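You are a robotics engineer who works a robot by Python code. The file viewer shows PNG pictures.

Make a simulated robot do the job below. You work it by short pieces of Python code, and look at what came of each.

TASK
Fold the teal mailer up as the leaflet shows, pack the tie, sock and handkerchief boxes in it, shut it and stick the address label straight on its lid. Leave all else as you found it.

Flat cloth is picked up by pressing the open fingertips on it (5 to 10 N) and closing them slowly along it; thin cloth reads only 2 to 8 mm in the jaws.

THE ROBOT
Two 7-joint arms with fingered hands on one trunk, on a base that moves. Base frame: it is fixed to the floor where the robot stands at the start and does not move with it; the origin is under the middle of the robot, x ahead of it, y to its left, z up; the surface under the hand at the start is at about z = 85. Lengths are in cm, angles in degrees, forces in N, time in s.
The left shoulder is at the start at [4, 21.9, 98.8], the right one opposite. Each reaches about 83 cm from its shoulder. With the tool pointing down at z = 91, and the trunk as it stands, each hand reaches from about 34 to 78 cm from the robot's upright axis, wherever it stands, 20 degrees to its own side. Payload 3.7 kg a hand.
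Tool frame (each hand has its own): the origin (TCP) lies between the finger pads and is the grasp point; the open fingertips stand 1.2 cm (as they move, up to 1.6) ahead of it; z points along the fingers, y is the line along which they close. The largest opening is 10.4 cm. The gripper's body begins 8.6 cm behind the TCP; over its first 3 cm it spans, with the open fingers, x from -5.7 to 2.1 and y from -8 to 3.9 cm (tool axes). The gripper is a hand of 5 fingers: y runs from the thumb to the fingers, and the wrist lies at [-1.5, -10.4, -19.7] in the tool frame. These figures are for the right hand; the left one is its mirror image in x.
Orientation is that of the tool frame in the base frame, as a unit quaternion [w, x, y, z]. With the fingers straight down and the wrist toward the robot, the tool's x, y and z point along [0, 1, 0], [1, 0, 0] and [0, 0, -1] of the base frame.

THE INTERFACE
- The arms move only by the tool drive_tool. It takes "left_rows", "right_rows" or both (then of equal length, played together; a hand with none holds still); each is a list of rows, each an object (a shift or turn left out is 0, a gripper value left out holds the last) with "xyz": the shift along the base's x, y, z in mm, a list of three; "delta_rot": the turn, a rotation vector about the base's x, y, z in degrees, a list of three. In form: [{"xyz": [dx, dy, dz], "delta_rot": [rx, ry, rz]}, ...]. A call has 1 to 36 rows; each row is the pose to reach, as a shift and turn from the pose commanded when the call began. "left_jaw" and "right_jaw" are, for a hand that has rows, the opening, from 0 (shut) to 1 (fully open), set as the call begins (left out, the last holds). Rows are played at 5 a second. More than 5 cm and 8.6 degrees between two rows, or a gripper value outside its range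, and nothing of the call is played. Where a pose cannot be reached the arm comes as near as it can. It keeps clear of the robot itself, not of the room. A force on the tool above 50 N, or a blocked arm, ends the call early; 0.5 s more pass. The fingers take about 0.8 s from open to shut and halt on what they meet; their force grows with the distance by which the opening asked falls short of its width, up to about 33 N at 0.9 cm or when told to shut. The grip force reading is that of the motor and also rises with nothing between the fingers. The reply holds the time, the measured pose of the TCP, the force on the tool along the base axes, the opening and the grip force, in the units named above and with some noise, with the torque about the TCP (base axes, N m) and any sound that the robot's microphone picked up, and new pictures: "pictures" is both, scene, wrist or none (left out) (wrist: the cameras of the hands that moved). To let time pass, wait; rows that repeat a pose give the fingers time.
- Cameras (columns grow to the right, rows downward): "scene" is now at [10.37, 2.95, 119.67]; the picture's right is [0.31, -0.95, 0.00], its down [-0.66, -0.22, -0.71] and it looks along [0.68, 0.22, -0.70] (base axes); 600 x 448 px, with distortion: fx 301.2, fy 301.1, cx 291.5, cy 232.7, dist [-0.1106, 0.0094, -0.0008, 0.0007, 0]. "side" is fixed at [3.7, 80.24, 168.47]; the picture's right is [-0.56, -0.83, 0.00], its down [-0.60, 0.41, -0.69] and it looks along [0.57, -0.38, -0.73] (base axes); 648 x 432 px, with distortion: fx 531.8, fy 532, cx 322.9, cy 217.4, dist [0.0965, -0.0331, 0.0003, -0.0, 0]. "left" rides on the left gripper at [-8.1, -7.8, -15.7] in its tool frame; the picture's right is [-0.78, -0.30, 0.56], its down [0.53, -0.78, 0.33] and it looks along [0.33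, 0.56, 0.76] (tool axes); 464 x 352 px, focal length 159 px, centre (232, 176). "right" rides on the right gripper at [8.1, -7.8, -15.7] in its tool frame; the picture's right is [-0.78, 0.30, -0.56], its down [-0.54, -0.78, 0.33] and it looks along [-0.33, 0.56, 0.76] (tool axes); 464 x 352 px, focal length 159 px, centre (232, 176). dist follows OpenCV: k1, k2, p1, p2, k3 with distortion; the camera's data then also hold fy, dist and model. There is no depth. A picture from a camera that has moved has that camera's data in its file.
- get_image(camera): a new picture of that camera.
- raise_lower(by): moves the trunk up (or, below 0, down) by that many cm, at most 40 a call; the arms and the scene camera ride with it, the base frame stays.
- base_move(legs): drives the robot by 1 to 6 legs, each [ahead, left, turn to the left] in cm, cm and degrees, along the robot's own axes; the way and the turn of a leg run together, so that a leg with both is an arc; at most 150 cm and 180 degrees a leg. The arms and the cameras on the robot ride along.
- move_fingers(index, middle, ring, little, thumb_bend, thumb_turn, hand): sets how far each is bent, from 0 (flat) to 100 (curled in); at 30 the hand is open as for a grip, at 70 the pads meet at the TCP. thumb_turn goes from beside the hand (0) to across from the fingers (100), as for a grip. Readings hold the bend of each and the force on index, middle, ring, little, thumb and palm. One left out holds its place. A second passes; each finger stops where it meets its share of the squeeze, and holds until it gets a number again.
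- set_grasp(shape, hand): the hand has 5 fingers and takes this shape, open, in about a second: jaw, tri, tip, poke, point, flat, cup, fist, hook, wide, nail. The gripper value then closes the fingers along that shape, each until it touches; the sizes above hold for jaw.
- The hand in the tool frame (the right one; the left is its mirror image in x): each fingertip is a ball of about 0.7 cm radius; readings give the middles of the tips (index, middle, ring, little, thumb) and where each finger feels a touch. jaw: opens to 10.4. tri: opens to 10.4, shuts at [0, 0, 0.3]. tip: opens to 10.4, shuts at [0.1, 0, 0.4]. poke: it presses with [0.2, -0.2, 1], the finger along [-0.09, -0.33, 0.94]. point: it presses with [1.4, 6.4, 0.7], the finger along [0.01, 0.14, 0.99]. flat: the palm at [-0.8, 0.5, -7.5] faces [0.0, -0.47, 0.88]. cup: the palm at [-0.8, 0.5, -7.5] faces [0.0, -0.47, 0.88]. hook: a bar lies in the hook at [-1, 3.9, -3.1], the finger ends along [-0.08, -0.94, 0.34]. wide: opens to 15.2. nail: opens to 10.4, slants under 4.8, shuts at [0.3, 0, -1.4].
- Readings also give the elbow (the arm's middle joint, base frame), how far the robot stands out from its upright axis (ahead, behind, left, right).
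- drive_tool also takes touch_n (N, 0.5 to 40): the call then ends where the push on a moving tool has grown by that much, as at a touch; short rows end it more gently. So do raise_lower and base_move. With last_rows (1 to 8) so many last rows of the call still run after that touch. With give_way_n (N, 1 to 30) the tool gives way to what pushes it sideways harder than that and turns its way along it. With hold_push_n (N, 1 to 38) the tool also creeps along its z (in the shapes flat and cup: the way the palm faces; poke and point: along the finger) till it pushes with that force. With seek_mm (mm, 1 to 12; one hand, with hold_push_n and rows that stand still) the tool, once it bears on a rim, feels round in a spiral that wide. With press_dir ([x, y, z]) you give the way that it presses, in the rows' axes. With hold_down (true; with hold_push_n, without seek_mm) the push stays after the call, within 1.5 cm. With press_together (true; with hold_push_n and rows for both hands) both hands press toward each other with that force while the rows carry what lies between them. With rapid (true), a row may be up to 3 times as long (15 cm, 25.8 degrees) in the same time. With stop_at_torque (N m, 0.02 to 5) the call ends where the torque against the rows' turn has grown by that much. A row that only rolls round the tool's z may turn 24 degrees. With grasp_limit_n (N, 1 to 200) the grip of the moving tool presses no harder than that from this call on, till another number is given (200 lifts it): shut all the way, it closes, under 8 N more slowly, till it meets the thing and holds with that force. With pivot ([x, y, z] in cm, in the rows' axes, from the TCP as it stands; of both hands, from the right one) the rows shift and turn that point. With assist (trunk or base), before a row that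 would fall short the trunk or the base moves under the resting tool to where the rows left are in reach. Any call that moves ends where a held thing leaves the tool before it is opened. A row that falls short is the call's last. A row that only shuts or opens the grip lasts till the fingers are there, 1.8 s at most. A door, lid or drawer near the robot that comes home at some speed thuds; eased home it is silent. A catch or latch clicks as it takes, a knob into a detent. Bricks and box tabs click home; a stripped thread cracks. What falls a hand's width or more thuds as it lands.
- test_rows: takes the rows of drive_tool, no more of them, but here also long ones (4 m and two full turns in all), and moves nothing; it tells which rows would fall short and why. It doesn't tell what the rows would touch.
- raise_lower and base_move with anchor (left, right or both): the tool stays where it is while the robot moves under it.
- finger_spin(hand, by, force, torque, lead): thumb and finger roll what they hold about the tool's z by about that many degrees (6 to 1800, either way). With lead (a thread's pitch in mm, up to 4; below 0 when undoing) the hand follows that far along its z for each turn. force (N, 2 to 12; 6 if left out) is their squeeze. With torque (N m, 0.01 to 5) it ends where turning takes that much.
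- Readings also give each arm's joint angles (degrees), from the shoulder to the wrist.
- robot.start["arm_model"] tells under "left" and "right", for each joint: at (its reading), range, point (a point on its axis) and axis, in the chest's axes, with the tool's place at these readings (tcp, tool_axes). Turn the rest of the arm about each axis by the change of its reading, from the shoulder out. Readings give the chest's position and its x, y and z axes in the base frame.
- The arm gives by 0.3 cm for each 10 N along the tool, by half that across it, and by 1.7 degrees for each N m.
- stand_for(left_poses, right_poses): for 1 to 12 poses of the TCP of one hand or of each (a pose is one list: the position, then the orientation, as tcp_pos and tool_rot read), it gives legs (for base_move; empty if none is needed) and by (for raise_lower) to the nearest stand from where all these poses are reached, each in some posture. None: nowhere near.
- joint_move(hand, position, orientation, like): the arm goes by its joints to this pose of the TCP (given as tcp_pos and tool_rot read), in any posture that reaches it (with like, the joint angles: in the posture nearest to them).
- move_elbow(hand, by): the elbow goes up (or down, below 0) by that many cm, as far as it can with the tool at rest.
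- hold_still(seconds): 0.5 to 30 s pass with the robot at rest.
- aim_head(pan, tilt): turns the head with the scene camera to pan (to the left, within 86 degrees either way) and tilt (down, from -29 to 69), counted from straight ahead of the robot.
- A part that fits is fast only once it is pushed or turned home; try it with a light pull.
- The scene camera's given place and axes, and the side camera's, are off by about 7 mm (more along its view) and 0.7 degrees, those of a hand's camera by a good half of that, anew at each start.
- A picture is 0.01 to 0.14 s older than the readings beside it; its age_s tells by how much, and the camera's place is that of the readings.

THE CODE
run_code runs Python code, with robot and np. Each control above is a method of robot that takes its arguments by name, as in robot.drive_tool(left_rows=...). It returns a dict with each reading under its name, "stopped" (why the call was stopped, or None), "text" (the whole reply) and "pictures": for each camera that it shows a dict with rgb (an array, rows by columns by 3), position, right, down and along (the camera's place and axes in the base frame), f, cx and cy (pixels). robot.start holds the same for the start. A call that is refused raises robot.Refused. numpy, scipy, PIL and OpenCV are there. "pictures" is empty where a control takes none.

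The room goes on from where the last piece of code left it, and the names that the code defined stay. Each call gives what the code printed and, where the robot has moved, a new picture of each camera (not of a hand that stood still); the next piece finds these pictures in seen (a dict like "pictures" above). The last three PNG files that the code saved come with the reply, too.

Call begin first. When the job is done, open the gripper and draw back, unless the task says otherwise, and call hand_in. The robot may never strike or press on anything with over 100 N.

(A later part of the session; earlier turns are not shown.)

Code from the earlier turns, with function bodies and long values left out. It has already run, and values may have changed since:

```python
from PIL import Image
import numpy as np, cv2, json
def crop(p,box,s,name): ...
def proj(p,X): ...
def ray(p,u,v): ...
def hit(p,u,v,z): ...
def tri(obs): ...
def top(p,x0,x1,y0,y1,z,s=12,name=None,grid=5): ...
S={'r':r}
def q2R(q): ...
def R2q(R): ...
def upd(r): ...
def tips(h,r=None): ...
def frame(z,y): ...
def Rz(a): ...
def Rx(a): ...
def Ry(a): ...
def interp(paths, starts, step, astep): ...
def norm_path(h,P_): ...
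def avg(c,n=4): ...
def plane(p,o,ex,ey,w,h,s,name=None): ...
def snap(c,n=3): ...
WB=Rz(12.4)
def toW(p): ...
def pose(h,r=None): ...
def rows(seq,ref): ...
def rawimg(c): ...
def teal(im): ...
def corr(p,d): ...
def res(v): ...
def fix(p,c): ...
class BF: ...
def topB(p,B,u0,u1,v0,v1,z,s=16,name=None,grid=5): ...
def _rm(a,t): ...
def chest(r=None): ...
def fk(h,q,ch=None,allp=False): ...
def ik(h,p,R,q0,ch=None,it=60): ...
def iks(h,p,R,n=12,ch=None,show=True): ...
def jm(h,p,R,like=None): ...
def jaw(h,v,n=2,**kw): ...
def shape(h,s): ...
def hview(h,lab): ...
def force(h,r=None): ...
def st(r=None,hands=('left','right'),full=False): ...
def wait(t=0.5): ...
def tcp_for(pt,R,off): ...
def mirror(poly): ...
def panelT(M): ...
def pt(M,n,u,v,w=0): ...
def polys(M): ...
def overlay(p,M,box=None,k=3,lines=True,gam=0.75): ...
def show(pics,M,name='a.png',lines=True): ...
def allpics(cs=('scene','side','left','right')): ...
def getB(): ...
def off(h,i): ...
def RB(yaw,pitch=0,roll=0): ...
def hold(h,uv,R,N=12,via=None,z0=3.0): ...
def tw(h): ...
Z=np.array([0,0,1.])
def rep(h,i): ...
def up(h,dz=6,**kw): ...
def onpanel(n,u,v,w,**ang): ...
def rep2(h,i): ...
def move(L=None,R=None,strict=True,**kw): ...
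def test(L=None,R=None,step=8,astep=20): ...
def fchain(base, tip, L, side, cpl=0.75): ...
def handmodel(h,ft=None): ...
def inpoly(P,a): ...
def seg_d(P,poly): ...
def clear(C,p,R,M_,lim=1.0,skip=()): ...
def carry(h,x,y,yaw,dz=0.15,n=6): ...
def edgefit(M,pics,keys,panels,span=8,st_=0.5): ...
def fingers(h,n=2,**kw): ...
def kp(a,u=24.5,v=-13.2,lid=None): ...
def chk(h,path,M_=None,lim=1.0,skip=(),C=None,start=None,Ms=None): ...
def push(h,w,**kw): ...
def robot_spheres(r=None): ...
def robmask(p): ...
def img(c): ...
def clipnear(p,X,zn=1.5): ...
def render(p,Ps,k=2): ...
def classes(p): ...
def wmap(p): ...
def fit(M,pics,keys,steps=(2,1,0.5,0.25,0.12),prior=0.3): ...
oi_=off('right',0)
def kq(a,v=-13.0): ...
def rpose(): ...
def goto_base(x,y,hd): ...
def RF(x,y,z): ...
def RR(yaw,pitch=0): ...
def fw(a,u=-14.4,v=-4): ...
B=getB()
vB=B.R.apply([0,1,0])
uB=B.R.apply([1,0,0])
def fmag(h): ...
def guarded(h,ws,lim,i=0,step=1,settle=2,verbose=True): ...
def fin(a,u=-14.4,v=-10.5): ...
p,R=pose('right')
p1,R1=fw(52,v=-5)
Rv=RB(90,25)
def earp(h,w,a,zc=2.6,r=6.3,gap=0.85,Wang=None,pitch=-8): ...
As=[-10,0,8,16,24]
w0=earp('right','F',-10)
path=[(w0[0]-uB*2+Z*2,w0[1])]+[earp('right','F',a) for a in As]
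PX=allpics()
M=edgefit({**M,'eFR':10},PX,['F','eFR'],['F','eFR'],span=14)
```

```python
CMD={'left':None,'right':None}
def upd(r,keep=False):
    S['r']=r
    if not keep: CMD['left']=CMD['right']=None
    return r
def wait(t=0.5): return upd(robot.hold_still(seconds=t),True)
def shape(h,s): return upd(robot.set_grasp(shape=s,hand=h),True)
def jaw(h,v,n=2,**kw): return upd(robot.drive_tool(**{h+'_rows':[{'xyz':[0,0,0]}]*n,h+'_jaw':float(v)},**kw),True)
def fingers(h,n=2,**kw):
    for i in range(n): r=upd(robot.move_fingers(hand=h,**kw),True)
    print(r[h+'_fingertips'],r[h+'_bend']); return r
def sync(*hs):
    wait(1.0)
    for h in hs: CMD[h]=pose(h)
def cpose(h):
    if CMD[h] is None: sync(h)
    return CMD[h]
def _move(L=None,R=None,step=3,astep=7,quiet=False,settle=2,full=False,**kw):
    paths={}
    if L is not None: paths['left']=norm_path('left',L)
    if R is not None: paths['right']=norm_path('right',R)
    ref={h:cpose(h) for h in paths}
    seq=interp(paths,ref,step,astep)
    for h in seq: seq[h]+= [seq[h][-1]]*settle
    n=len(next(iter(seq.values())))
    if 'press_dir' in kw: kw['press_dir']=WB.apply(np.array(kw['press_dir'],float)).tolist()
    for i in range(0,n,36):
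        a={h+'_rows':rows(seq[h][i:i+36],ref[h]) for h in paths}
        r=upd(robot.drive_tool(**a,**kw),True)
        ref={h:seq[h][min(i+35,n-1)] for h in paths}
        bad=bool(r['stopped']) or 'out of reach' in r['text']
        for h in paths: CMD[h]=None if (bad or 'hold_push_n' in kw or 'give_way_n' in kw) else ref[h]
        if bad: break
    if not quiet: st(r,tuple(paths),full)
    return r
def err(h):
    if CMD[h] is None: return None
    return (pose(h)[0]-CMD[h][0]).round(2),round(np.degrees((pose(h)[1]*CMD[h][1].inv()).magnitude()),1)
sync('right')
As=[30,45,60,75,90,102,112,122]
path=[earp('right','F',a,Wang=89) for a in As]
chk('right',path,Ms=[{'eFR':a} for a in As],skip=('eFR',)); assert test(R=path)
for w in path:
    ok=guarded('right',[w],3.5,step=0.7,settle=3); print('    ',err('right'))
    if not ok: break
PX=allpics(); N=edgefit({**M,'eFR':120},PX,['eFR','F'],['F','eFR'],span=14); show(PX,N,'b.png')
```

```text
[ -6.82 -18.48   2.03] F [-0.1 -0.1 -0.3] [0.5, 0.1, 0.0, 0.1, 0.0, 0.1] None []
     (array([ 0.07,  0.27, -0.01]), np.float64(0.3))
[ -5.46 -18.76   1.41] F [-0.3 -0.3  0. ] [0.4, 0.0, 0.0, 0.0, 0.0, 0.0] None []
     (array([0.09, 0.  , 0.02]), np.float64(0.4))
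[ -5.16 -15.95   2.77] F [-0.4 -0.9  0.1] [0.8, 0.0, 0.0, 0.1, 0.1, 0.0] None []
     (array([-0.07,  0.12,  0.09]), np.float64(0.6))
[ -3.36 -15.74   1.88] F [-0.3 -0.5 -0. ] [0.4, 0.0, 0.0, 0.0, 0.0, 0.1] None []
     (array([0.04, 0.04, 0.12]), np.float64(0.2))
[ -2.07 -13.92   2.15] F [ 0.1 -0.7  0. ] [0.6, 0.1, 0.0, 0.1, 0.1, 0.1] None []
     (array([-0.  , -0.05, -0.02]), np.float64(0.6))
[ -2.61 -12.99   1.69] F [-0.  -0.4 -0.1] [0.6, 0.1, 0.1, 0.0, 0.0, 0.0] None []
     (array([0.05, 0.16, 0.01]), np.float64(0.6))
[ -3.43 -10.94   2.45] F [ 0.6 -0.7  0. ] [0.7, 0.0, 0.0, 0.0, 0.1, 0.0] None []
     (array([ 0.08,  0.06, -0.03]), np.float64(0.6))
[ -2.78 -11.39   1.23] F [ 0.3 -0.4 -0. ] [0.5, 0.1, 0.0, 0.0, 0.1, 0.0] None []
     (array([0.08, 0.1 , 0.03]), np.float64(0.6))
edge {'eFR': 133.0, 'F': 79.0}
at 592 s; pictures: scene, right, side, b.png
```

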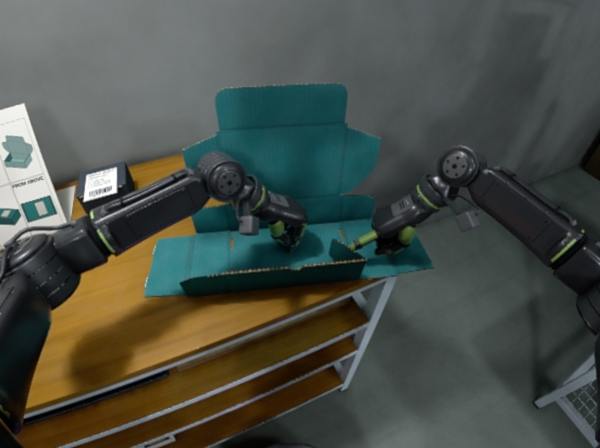

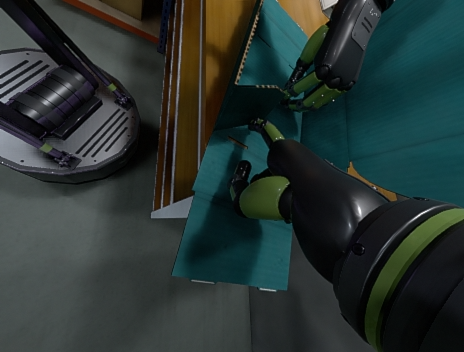

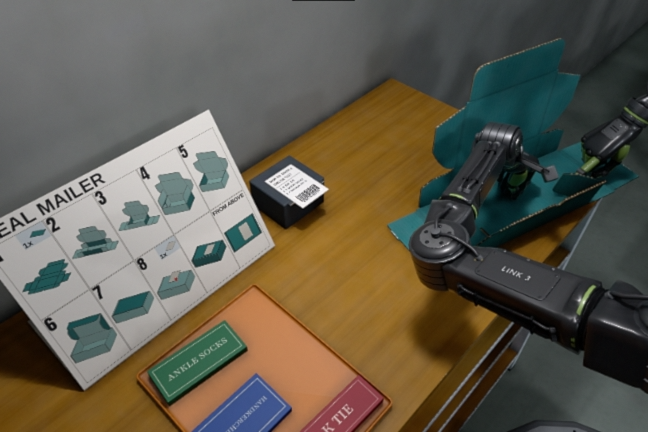

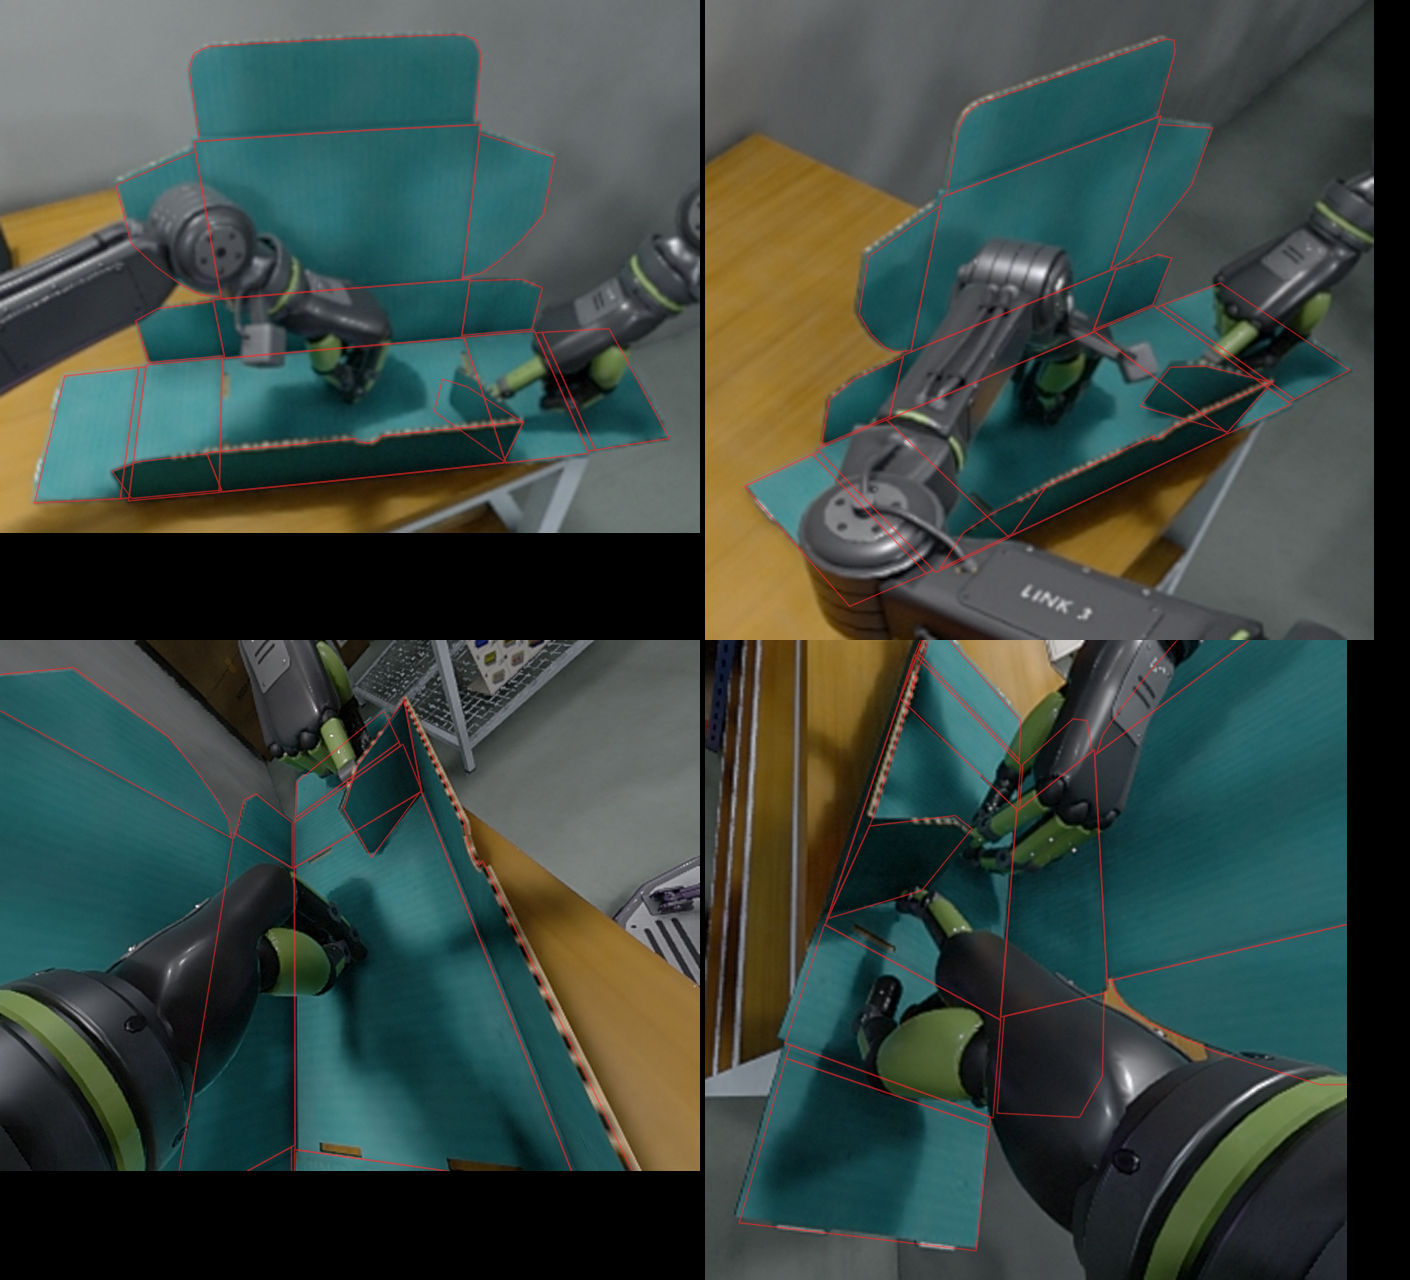

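```python
print(S['r']['right_fingertips'],S['r']['right_bend'])
p,R=CMD['right']; move(R=[(p-vB*4+uB*0.5+Z*0.5,R),(p-vB*10+Z*4,R)],step=1,quiet=True)
for i in range(4): wait(0.5); print(S['r']['right_fingertips'][0],S['r']['right_bend'])
PX=allpics(); M=edgefit({**M,'eFR':90,'F':82},PX,['F','eFR'],['F','eFR'],span=14); show(PX,M,'b.png')
```

```text
[[0.46, 8.88, -1.55], [-0.94, -0.73, -5.8], [-2.43, -1.07, -6.34], [-3.74, -1.02, -6.62], [1.56, 2.69, -3.15]] [7.0, 100.0, 100.0, 100.0, 99.0, 90.0]
[1.16, 9.73, -2.49] [0.0, 100.0, 100.0, 100.0, 99.0, 90.0]
[1.16, 9.73, -2.49] [0.0, 100.0, 100.0, 100.0, 99.0, 90.0]
[1.16, 9.73, -2.49] [0.0, 100.0, 100.0, 100.0, 99.0, 90.0]
[1.16, 9.73, -2.49] [0.0, 100.0, 100.0, 100.0, 99.0, 90.0]
edge {'F': 79.0, 'eFR': 87.5}
at 597 s; pictures: scene, right, side, b.png
```

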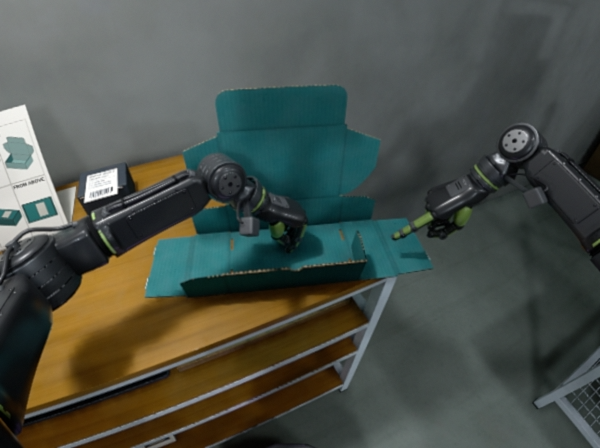

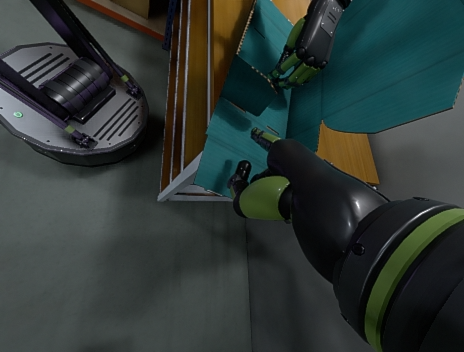

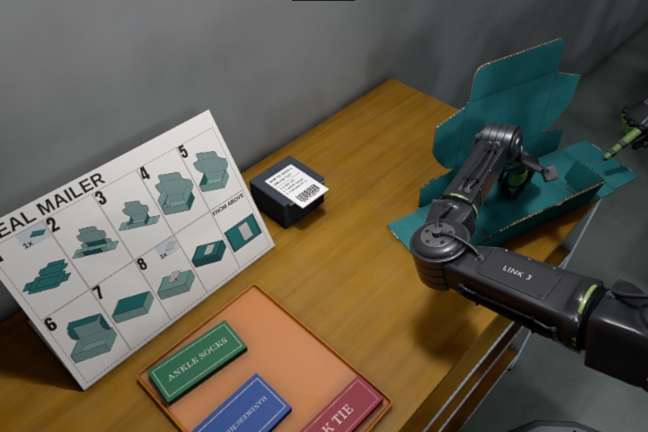

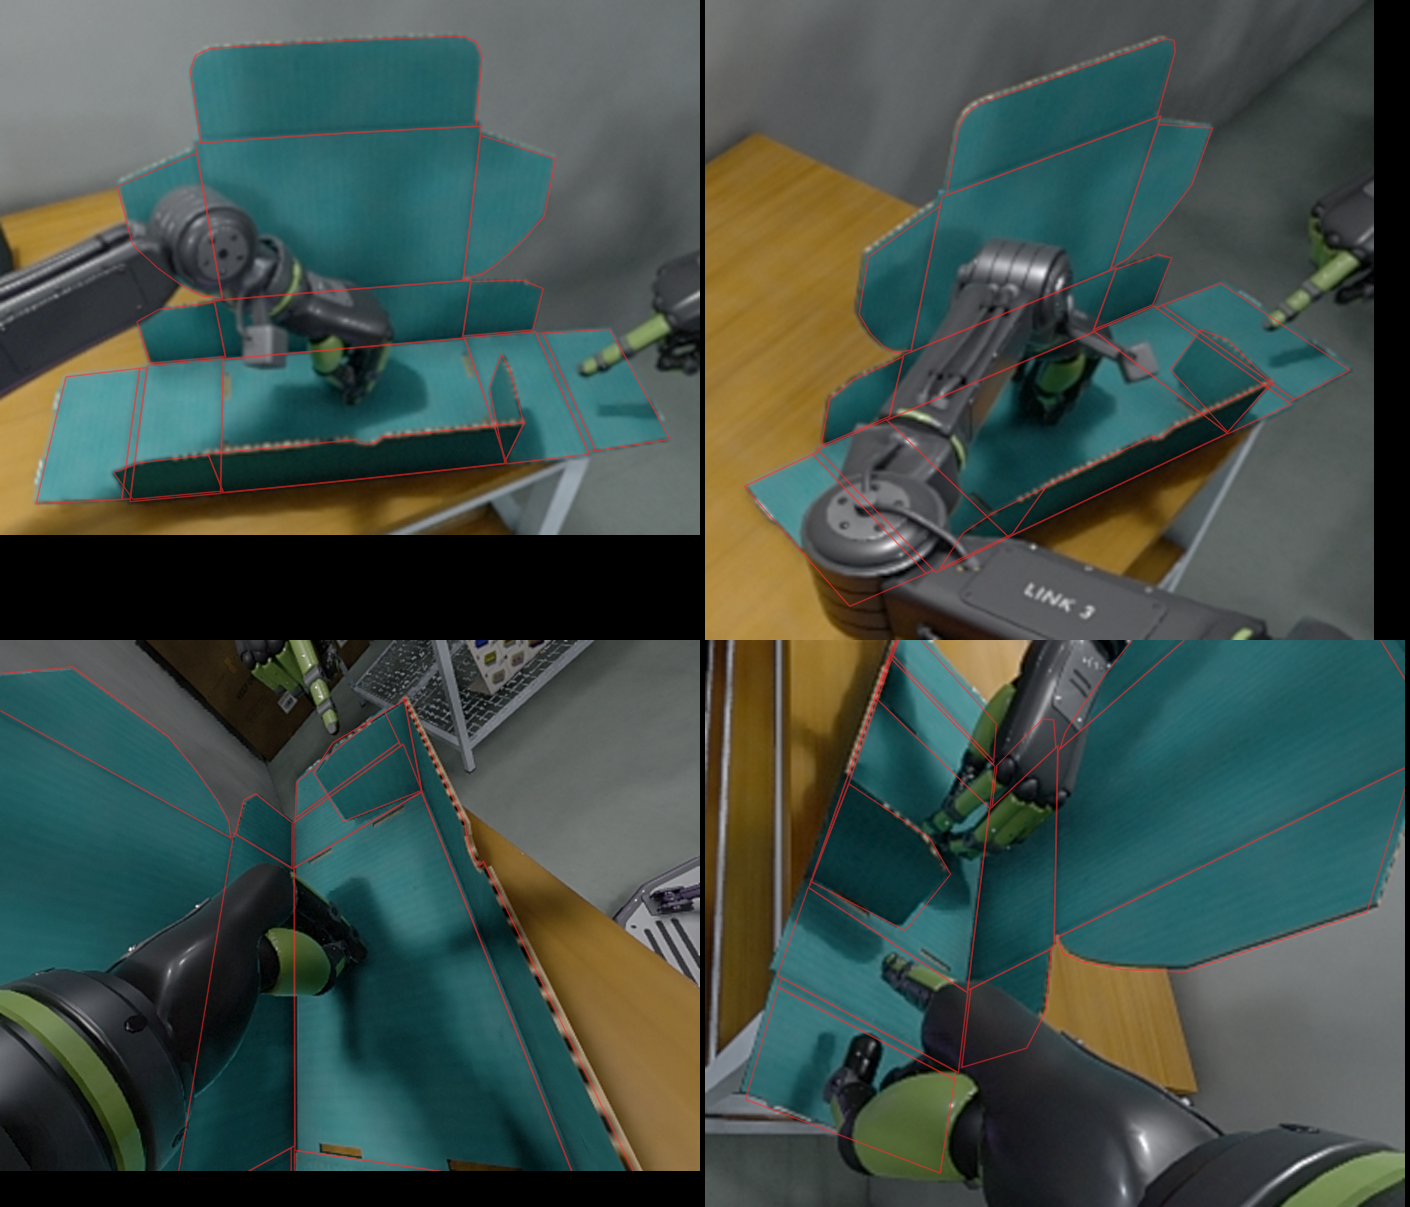

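```python
oi_=np.array([1.18,9.65,-2.5])
def earp(h,w,a,zc=3.2,r=6.3,gap=0.85,Wang=None,pitch=-5):
    sg=1 if h=='left' else -1; s_='L' if sg==1 else 'R'; n='e'+w+s_
    yaw=np.interp(a,[0,90],[55,80]) if w=='F' else np.interp(a,[0,60,120],[86,82,78])
    R=RB(-sg*yaw,pitch)
    return (tcp_for(onpanel(n,(8.15+zc)*(-1 if w=='F' else 1),sg*(12.45+r),-gap,**{n:a,w:Wang or M[w]}),R,oi_*[-sg,1,1]),R)
As=[-12,0,12,25,40,55,70,85,98,108,116]
w0=earp('right','K',-12); path=[(w0[0]-vB*5+Z*2,w0[1])]+[earp('right','K',a) for a in As]
chk('right',path,Ms=[{'eKR':0}]+[{'eKR':max(a,0)} for a in As]); print(test(R=path))
```

```text
seg 2 {'index/eKR': -0.1}
  seg 3 {'index/eKR': -0.1}
  seg 4 {'index/eKR': -0.1}
  seg 5 {'index/eKR': -0.1}
  seg 6 {'index/eKR': -0.1}
  seg 7 {'index/eKR': -0.1}
  seg 8 {'index/eKR': -0.1}
  seg 9 {'index/eKR': -0.2}
  seg 10 {'index/eKR': -0.2}
  seg 11 {'index/eKR': -0.2}
right hand would fall short: row 2, 3, 4, 5, 6 (row 2: the arm is stretched; short by 6.3 cm and 3.0 degrees; another posture of the arm reaches the last pose; with assist the robot looks for a place from which the rows are in reach)
right fingertips at the last pose, as now bent (base frame): [[51.7, -12.5, 88.2], [50.9, -22.7, 92.5], [52.4, -23.4, 93.1], [53.5, -23.7, 93.5], [49.5, -19.0, 89.6]]
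False
at 597 s; pictures: scene, side
```

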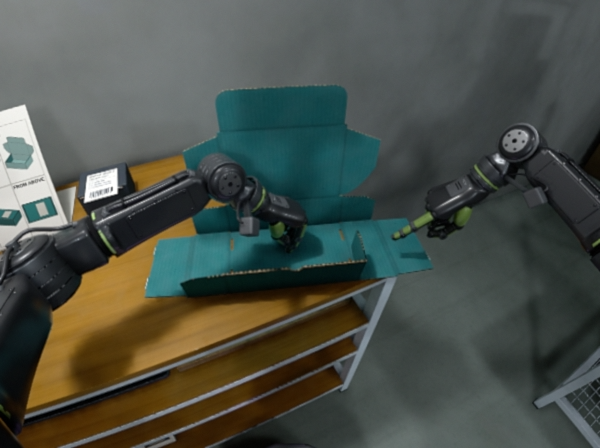

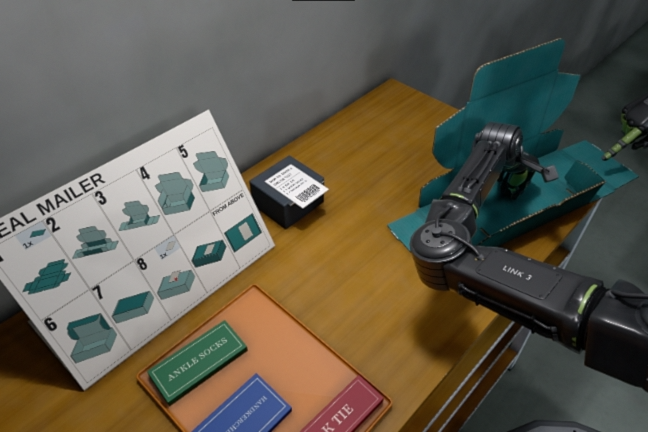

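```python
p=PX[3]
for z in (0,10,20,30): print(z,hit(p,147,123,z),hit(p,120,178,z),hit(p,135,95,z))
print(rpose())
for z in (0,5,10,15,20): print('shelf edge',z,hit(p,162,196,z),hit(p,176,20,z))
Image.fromarray(overlay(p,M,box=(0,0,232,220),k=5,lines=False,gam=0.7)).save('a.png')
```

```text
0 [26.98 17.7   0.  ] [ 16.9  -19.97   0.  ] [18.47 35.64 -0.  ]
10 [26.93 12.06 10.  ] [ 17.79 -22.07  10.  ] [19.22 28.32 10.  ]
20 [26.89  6.43 20.  ] [ 18.69 -24.17  20.  ] [19.97 21.   20.  ]
30 [26.84  0.8  30.  ] [ 19.59 -26.26  30.  ] [20.72 13.68 30.  ]
(np.float64(1.1755228061895542), np.float64(8.79268708257767), -24.8)
shelf edge 0 [ 39.36 -29.26   0.  ] [ 39.67 119.05   0.  ]
shelf edge 5 [ 38.76 -29.87   5.  ] [ 39.05 111.48   5.  ]
shelf edge 10 [ 38.15 -30.48  10.  ] [ 38.43 103.9   10.  ]
shelf edge 15 [ 37.55 -31.09  15.  ] [37.81 96.33 15.  ]
shelf edge 20 [ 36.94 -31.71  20.  ] [37.19 88.76 20.  ]
at 597 s; pictures: a.png
```

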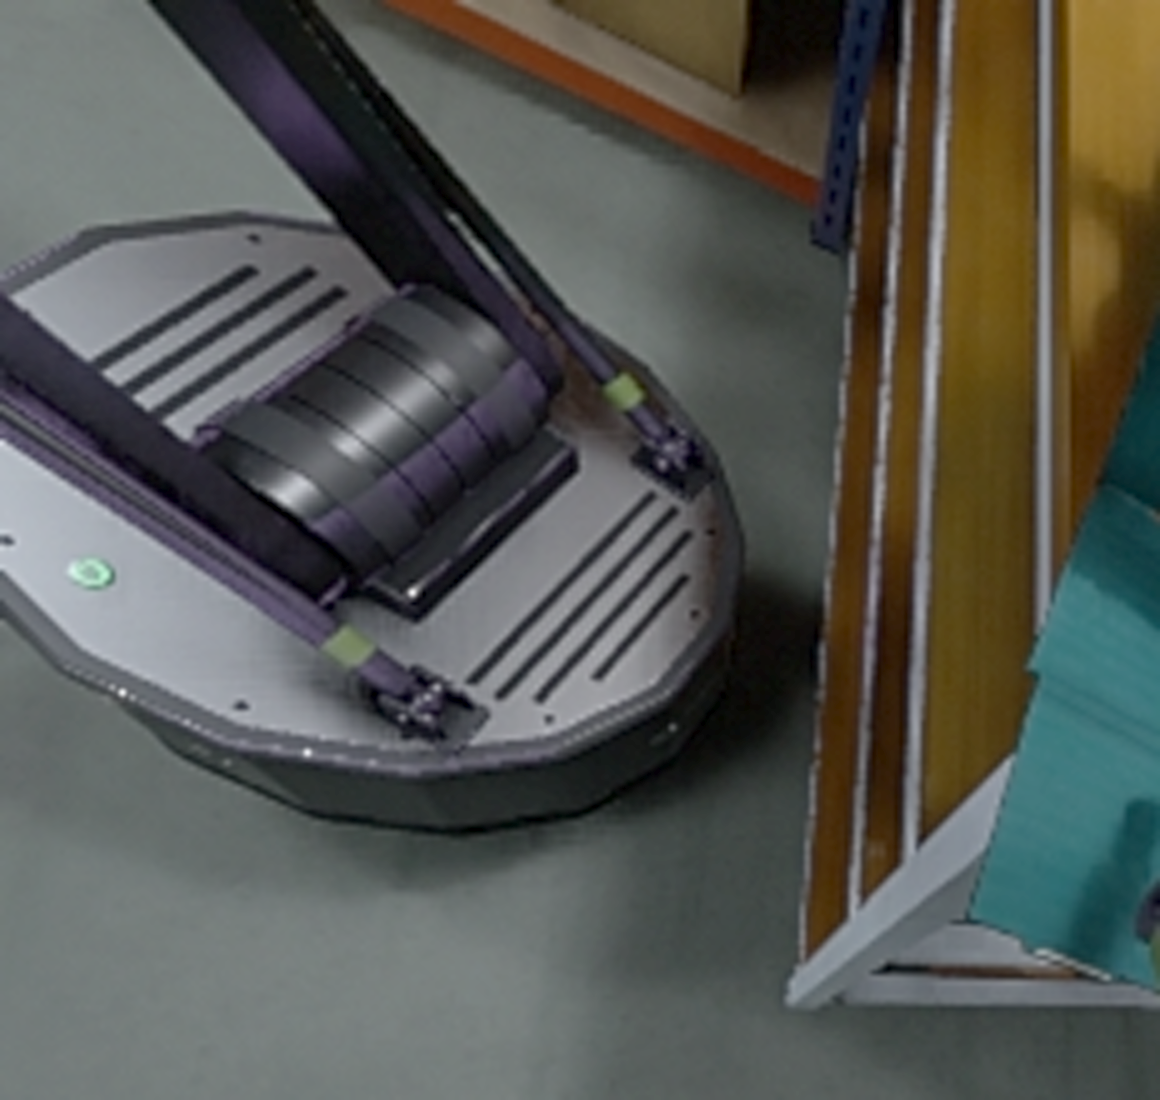

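```python
def up(h,dz=6,**kw):
    p,R=CMD[h] or pose(h); return move(**{'L' if h=='left' else 'R':(p+Z*dz,R)},quiet=True,**kw)
def goto_base(x,y,hd,**kw):
    x0,y0,h0=rpose(); d=Rz(-h0).apply([x-x0,y-y0,0]); legs=[]
    if np.hypot(*d[:2])>0.5: legs.append([float(d[0]),float(d[1]),0])
    if abs(hd-h0)>0.5: legs.append([0,0,float(hd-h0)])
    r=upd(robot.base_move(legs=legs,**kw)); print('base',np.round(rpose(),1),r['stopped'],'chest z',r['chest position'][2]); return r
up('left',3); up('right',3)
goto_base(5.5,-2,-15,anchor='both'); st(full=True)
PX=allpics(); M=fit(M,PX,['x','y','yaw','sx','sy']); B=getB(); vB=B.R.apply([0,1,0]); uB=B.R.apply([1,0,0])
M=edgefit(M,PX,['K'],['K','eKL','eKR'])
w0=earp('right','K',-12); path=[(w0[0]-vB*5+Z*2,w0[1])]+[earp('right','K',a) for a in As]
assert test(R=path)
hold('left',(-0.5,0),RB(-75),N=15)
move(R=path[:2],step=2,quiet=True)
ok=guarded('right',path[2:],2.5,step=0.7,settle=3)
PX=allpics(); N=edgefit({**M,'eKR':112},PX,['eKR','K'],['K','eKR'],span=14); show(PX,N,'b.png')
```

```text
base [  5.3  -2.1 -14.8] None chest z 113.38
left p [ 49.65 -12.3   88.32] z [ 0.  0. -1.] y [-0.07 -1.    0.  ] F [-1.3  0.9  0.6] w 0.01 ff [0.1, 0.1, 0.0, 0.0, 0.0, 0.0]
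   j [69.3, 32.1, -72.1, 99.8, 84.2, -63.5, -17.5] elb [ 44.  26. 104.] bend [72.0, 72.0, 71.0, 71.0, 78.0, 100.0] tips [[49.0, -12.1, 88.1], [50.8, -12.3, 88.1], [52.5, -12.9, 88.2], [53.8, -13.2, 89.6], [49.8, -13.2, 88.7]]
right p [ 36.43 -40.54  92.72] z [-0.07 -0.12 -0.99] y [ 0.45  0.88 -0.14] F [-0.4 -0.2 -0.5] w 5.48 ff [0.0, 0.0, 0.1, 0.0, 0.1, 0.1]
   j [63.9, 72.4, -57.7, 109.3, 105.0, -78.3, -44.1] elb [  6. -56. 109.] bend [0.0, 100.0, 100.0, 100.0, 99.0, 90.0] tips [[39.9, -31.1, 93.9], [37.3, -40.9, 98.6], [38.5, -41.8, 99.1], [39.7, -42.3, 99.4], [36.5, -37.1, 95.5]]
{'x': 49.1, 'y': -12.9, 'yaw': -17.4, 'sx': 0.2, 'sy': 0}
edge {'K': 92.0}
  > left_still pressing with: 15
left p [ 49.27 -13.05  86.27] z [ 0. -0. -1.] y [-0.05 -1.    0.  ] F [-0.9  1.6 14.6] w 0.01 ff [0.0, 0.1, 0.0, 0.1, 0.1, 0.1]
   j [67.0, 31.1, -73.1, 99.4, 80.6, -61.2, -15.5] elb [ 44.  26. 103.] bend [73.0, 73.0, 71.0, 71.0, 78.0, 100.0] tips [[48.7, -12.8, 86.1], [50.5, -12.9, 86.2], [52.1, -13.6, 86.2], [53.5, -13.8, 87.5], [49.5, -14.0, 86.6]]
[  8.93 -18.76   3.21] F [ 0.4 -0.1  0.3] [0.1, 0.0, 0.0, 0.1, 0.0, 0.1] None []
[  7.45 -18.83   2.98] F [ 0.2 -0.3 -0. ] [0.3, 0.0, 0.0, 0.0, 0.0, 0.0] None []
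[  6.24 -19.05   2.85] F [ 1.9 -0.5  0.3] [2.4, 0.0, 0.0, 0.0, 0.0, 0.0] None []
[  4.94 -17.42   3.65] F [ 0.8 -0.7 -0.1] [0.7, 0.0, 0.0, 0.1, 0.0, 0.1] None []
[  4.26 -17.35   2.78] F [ 0.6 -0.8  0.1] [0.1, 0.0, 0.0, 0.0, 0.0, 0.0] None []
[  1.45 -15.08   3.37] F [ 0.1 -0.5 -0.1] [0.8, 0.1, 0.0, 0.0, 0.1, 0.1] None []
[  2.84 -13.49   3.83] F [-0.2 -0.6  0.1] [1.1, 0.0, 0.1, 0.0, 0.1, 0.0] None []
[  0.76 -11.65   4.06] F [-0.1 -0.8 -0. ] [0.7, 0.1, 0.0, 0.0, 0.1, 0.1] None []
[  2.93 -11.87   2.93] F [-0.4 -0.7  0. ] [0.7, 0.0, 0.0, 0.1, 0.0, 0.0] None []
[  0.83 -10.69   2.86] F [-0.3 -0.3  0.2] [0.5, 0.1, 0.0, 0.1, 0.0, 0.1] None []
edge {'eKR': 113.5, 'K': 86.5}
at 632 s; pictures: scene, right, left, side, b.png
```

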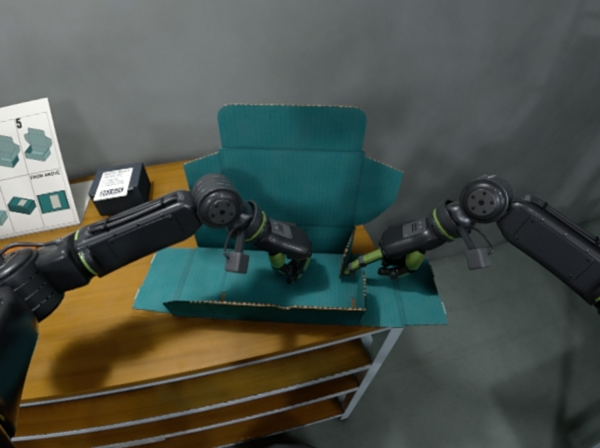

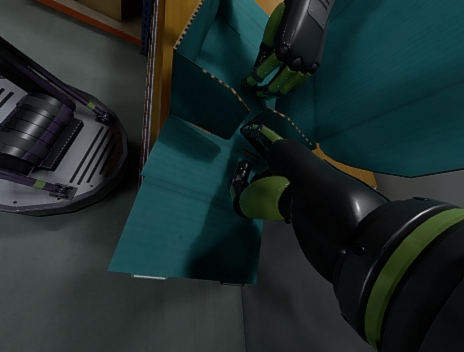

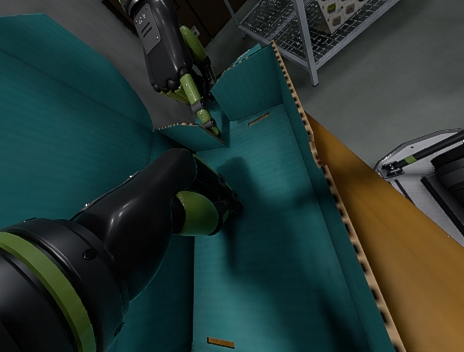

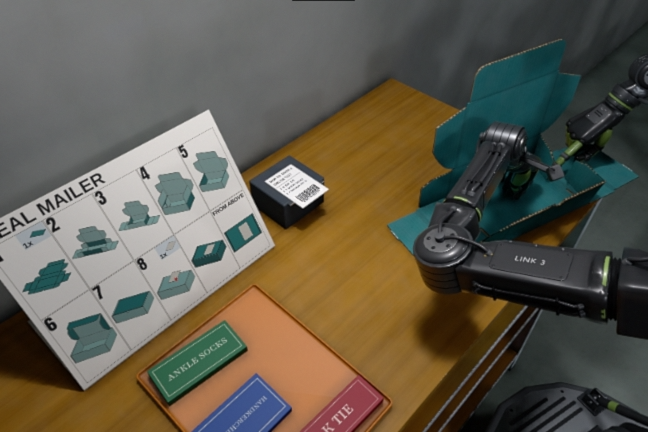

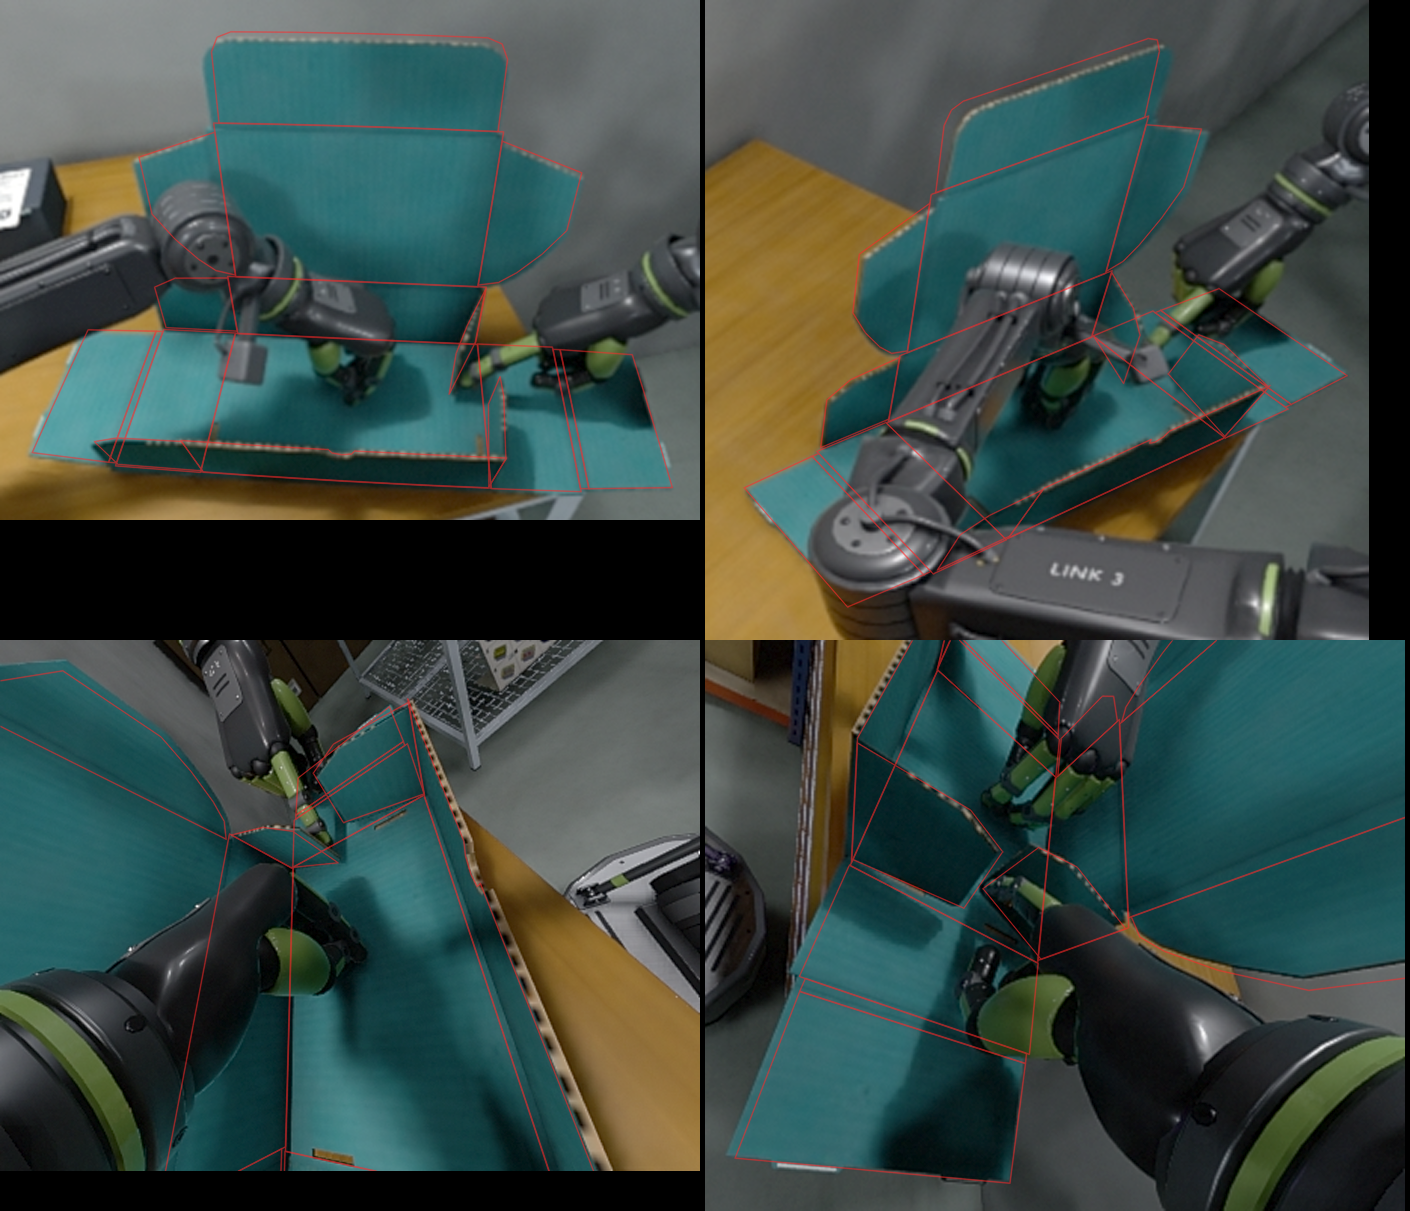

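```python
p,R=CMD['right']; move(R=[(p-vB*4+Z*0.3,R),(p-vB*10+Z*5,R),(B(-3,-30,16),RB(65))],step=1.2,quiet=True)
up('left',12)
move(L=[(B(-2,24,17),RB(-65))],quiet=True)
shape('right','jaw'); jaw('right',0,6); shape('left','point'); fingers('left',n=2,index=0,middle=100,ring=100,little=100,thumb_bend=100,thumb_turn=100)
goto_base(5.5,5,-23,anchor='both'); st(full=True)
PX=allpics(); M.update(eKR=80,K=88); M=fit(M,PX,['x','y','yaw','sx','sy','lid']); B=getB(); vB=B.R.apply([0,1,0]); uB=B.R.apply([1,0,0])
M=edgefit(M,PX,['K','eKR','F','eFR'],['K','eKL','eKR','F','eFR','eFL'],span=12); show(PX,M,'b.png')
```

```text
[[-1.18, 9.73, -2.55], [0.98, -0.62, -5.64], [2.36, -0.92, -6.31], [3.81, -0.9, -6.75], [-1.08, 3.69, -3.34]] [0.0, 100.0, 100.0, 100.0, 100.0, 93.0]
base [  5.9   5.4 -23.1] None chest z 113.72
left p [ 54.37  10.78 101.04] z [-0.  0. -1.] y [ 0.13 -0.99 -0.  ] F [ 0.1  0.2 -0.4] w 4.6 ff [0.0, 0.0, 0.0, 0.1, 0.0, 0.1]
   j [71.4, 67.9, -53.2, 112.1, 101.4, -75.4, -16.4] elb [ 41.  45. 111.] bend [0.0, 100.0, 100.0, 100.0, 100.0, 93.0] tips [[54.5, 1.1, 103.6], [55.3, 11.5, 106.7], [56.6, 12.0, 107.3], [57.9, 12.3, 107.8], [53.8, 7.0, 104.4]]
right p [ 37.29 -40.72 100.91] z [-0.01  0.   -1.  ] y [ 0.68  0.74 -0.  ] F [-0.3  0.3  0. ] w 0.0 ff [0.0, 0.1, 0.1, 0.1, 0.1, 0.1]
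   j [70.8, 63.0, -50.1, 91.7, 107.4, -85.8, -42.0] elb [  4. -48. 110.] bend [70.0, 71.0, 71.0, 71.0, 75.0, 100.0] tips [[37.0, -39.9, 100.6], [38.2, -41.0, 100.5], [39.5, -42.4, 100.9], [40.9, -43.2, 102.1], [37.5, -40.6, 100.9]]
{'x': 48.9, 'y': -12.7, 'yaw': -17.2, 'sx': -0.1, 'sy': 0.3, 'lid': -0.0}
edge {'K': 90.5, 'eKR': 81.5, 'F': 79.5, 'eFR': 86.5}
at 655 s; pictures: scene, right, left, side, b.png
```

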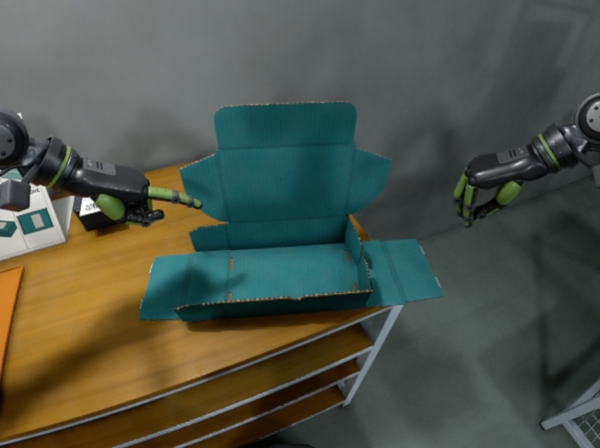

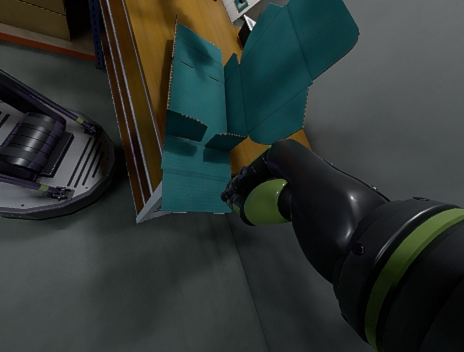

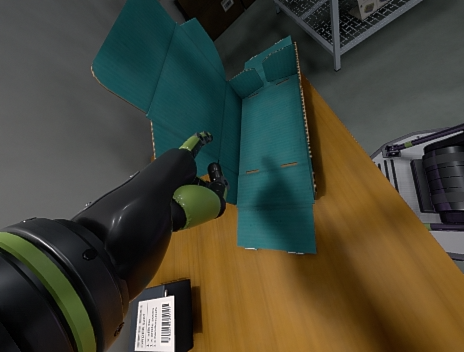

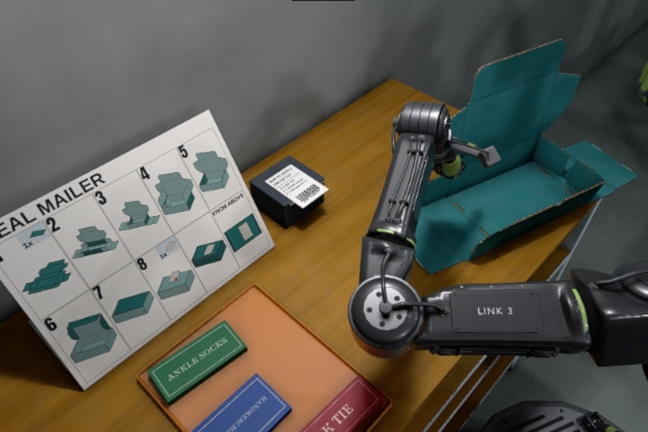

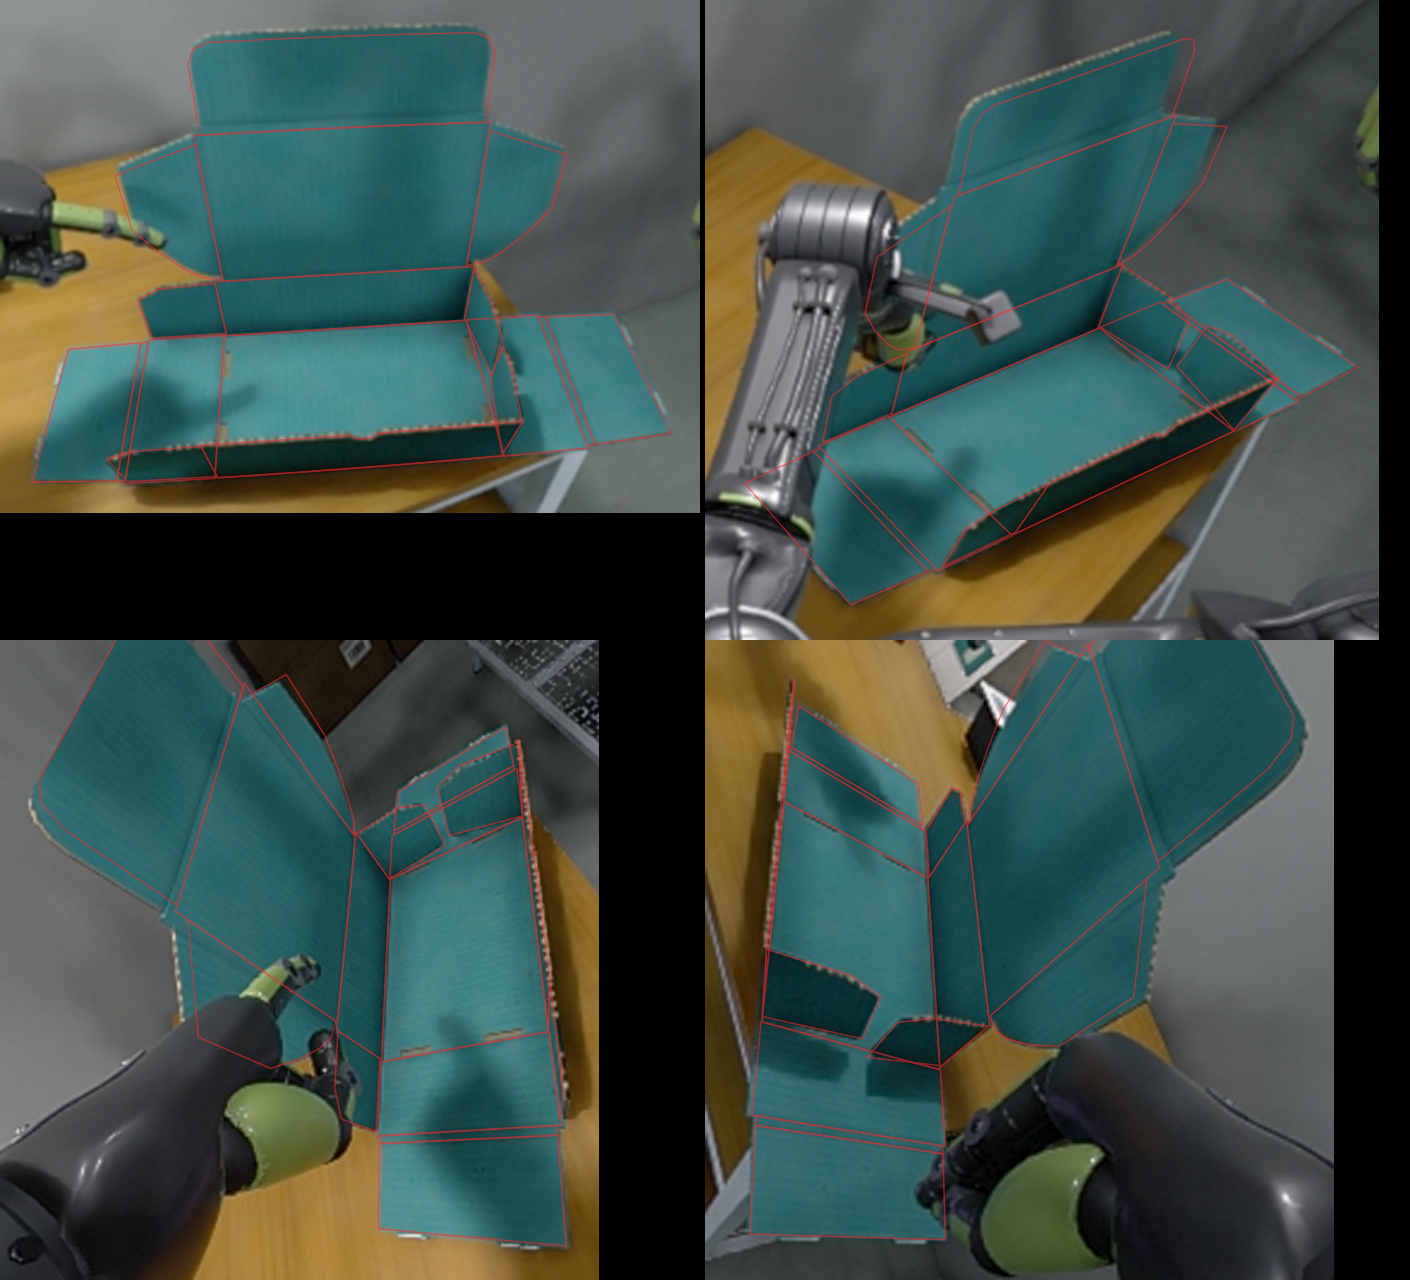

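```python
M['lid']=-3
hp=[(B(-1.5,-14,15),RB(70)),(B(-0.5,0,14),RB(75))]; chk('right',hp+[(B(-0.5,0,2),RB(75))],lim=1.5)
AsF=[-12,0,12,25,40,55,70,85,98,108,116]
w0=earp('left','F',-12,zc=3.6); pF=[(w0[0]-uB*2+Z*8+vB*2,w0[1]),(w0[0]-uB*1,w0[1])]+[earp('left','F',a,zc=3.6,Wang=83) for a in AsF]
chk('left',pF,Ms=[{'eFL':0}]*2+[{'eFL':max(a,0)} for a in AsF]); assert test(L=pF)
hold('right',(-0.5,0),RB(75),N=15,via=hp)
move(L=pF[:3],step=2,quiet=True)
ok=guarded('left',pF[3:],2.8,step=0.7,settle=3)
PX=allpics(); N=edgefit({**M,'eFL':112},PX,['F','eFL'],['F','eFL'],span=14); show(PX,N,'b.png')
```

```text
seg 2 {'index/base': 0.7, 'middle/base': 0.6, 'ring/base': 1.0, 'thumb/base': 1.0, 'middle/table': 0.8}
  seg 2 {'index/eFL': 1.0}
  seg 3 {'index/eFL': -0.3}
  seg 4 {'index/eFL': -0.3}
  seg 5 {'index/eFL': -0.3}
  seg 6 {'index/eFL': -0.3}
  seg 7 {'index/eFL': -0.2}
  seg 8 {'index/eFL': -0.2}
  seg 9 {'index/eFL': -0.1}
  seg 10 {'index/eFL': -0.1}
  seg 11 {'index/eFL': -0.0}
  seg 12 {'index/eFL': 0.0}
left hand would fall short: row 4 (row 4: joint 4 at its end (1 is at the shoulder); short by 4.2 cm and 0.0 degrees; another posture of the arm reaches the last pose; with assist the robot looks for a place from which the rows are in reach)
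left fingertips at the last pose, as now bent (base frame): [[48.8, 8.6, 89.6], [50.1, 18.9, 93.6], [51.4, 19.2, 94.2], [52.7, 19.3, 94.6], [48.4, 14.5, 90.9]]
Traceback (most recent call last):
  File "code63", line 6, in <module>
    chk('left',pF,Ms=[{'eFL':0}]*2+[{'eFL':max(a,0)} for a in AsF]); assert test(L=pF)
                                                                            ~~~~^^^^^^
AssertionError
at 655 s; pictures: scene, side
```

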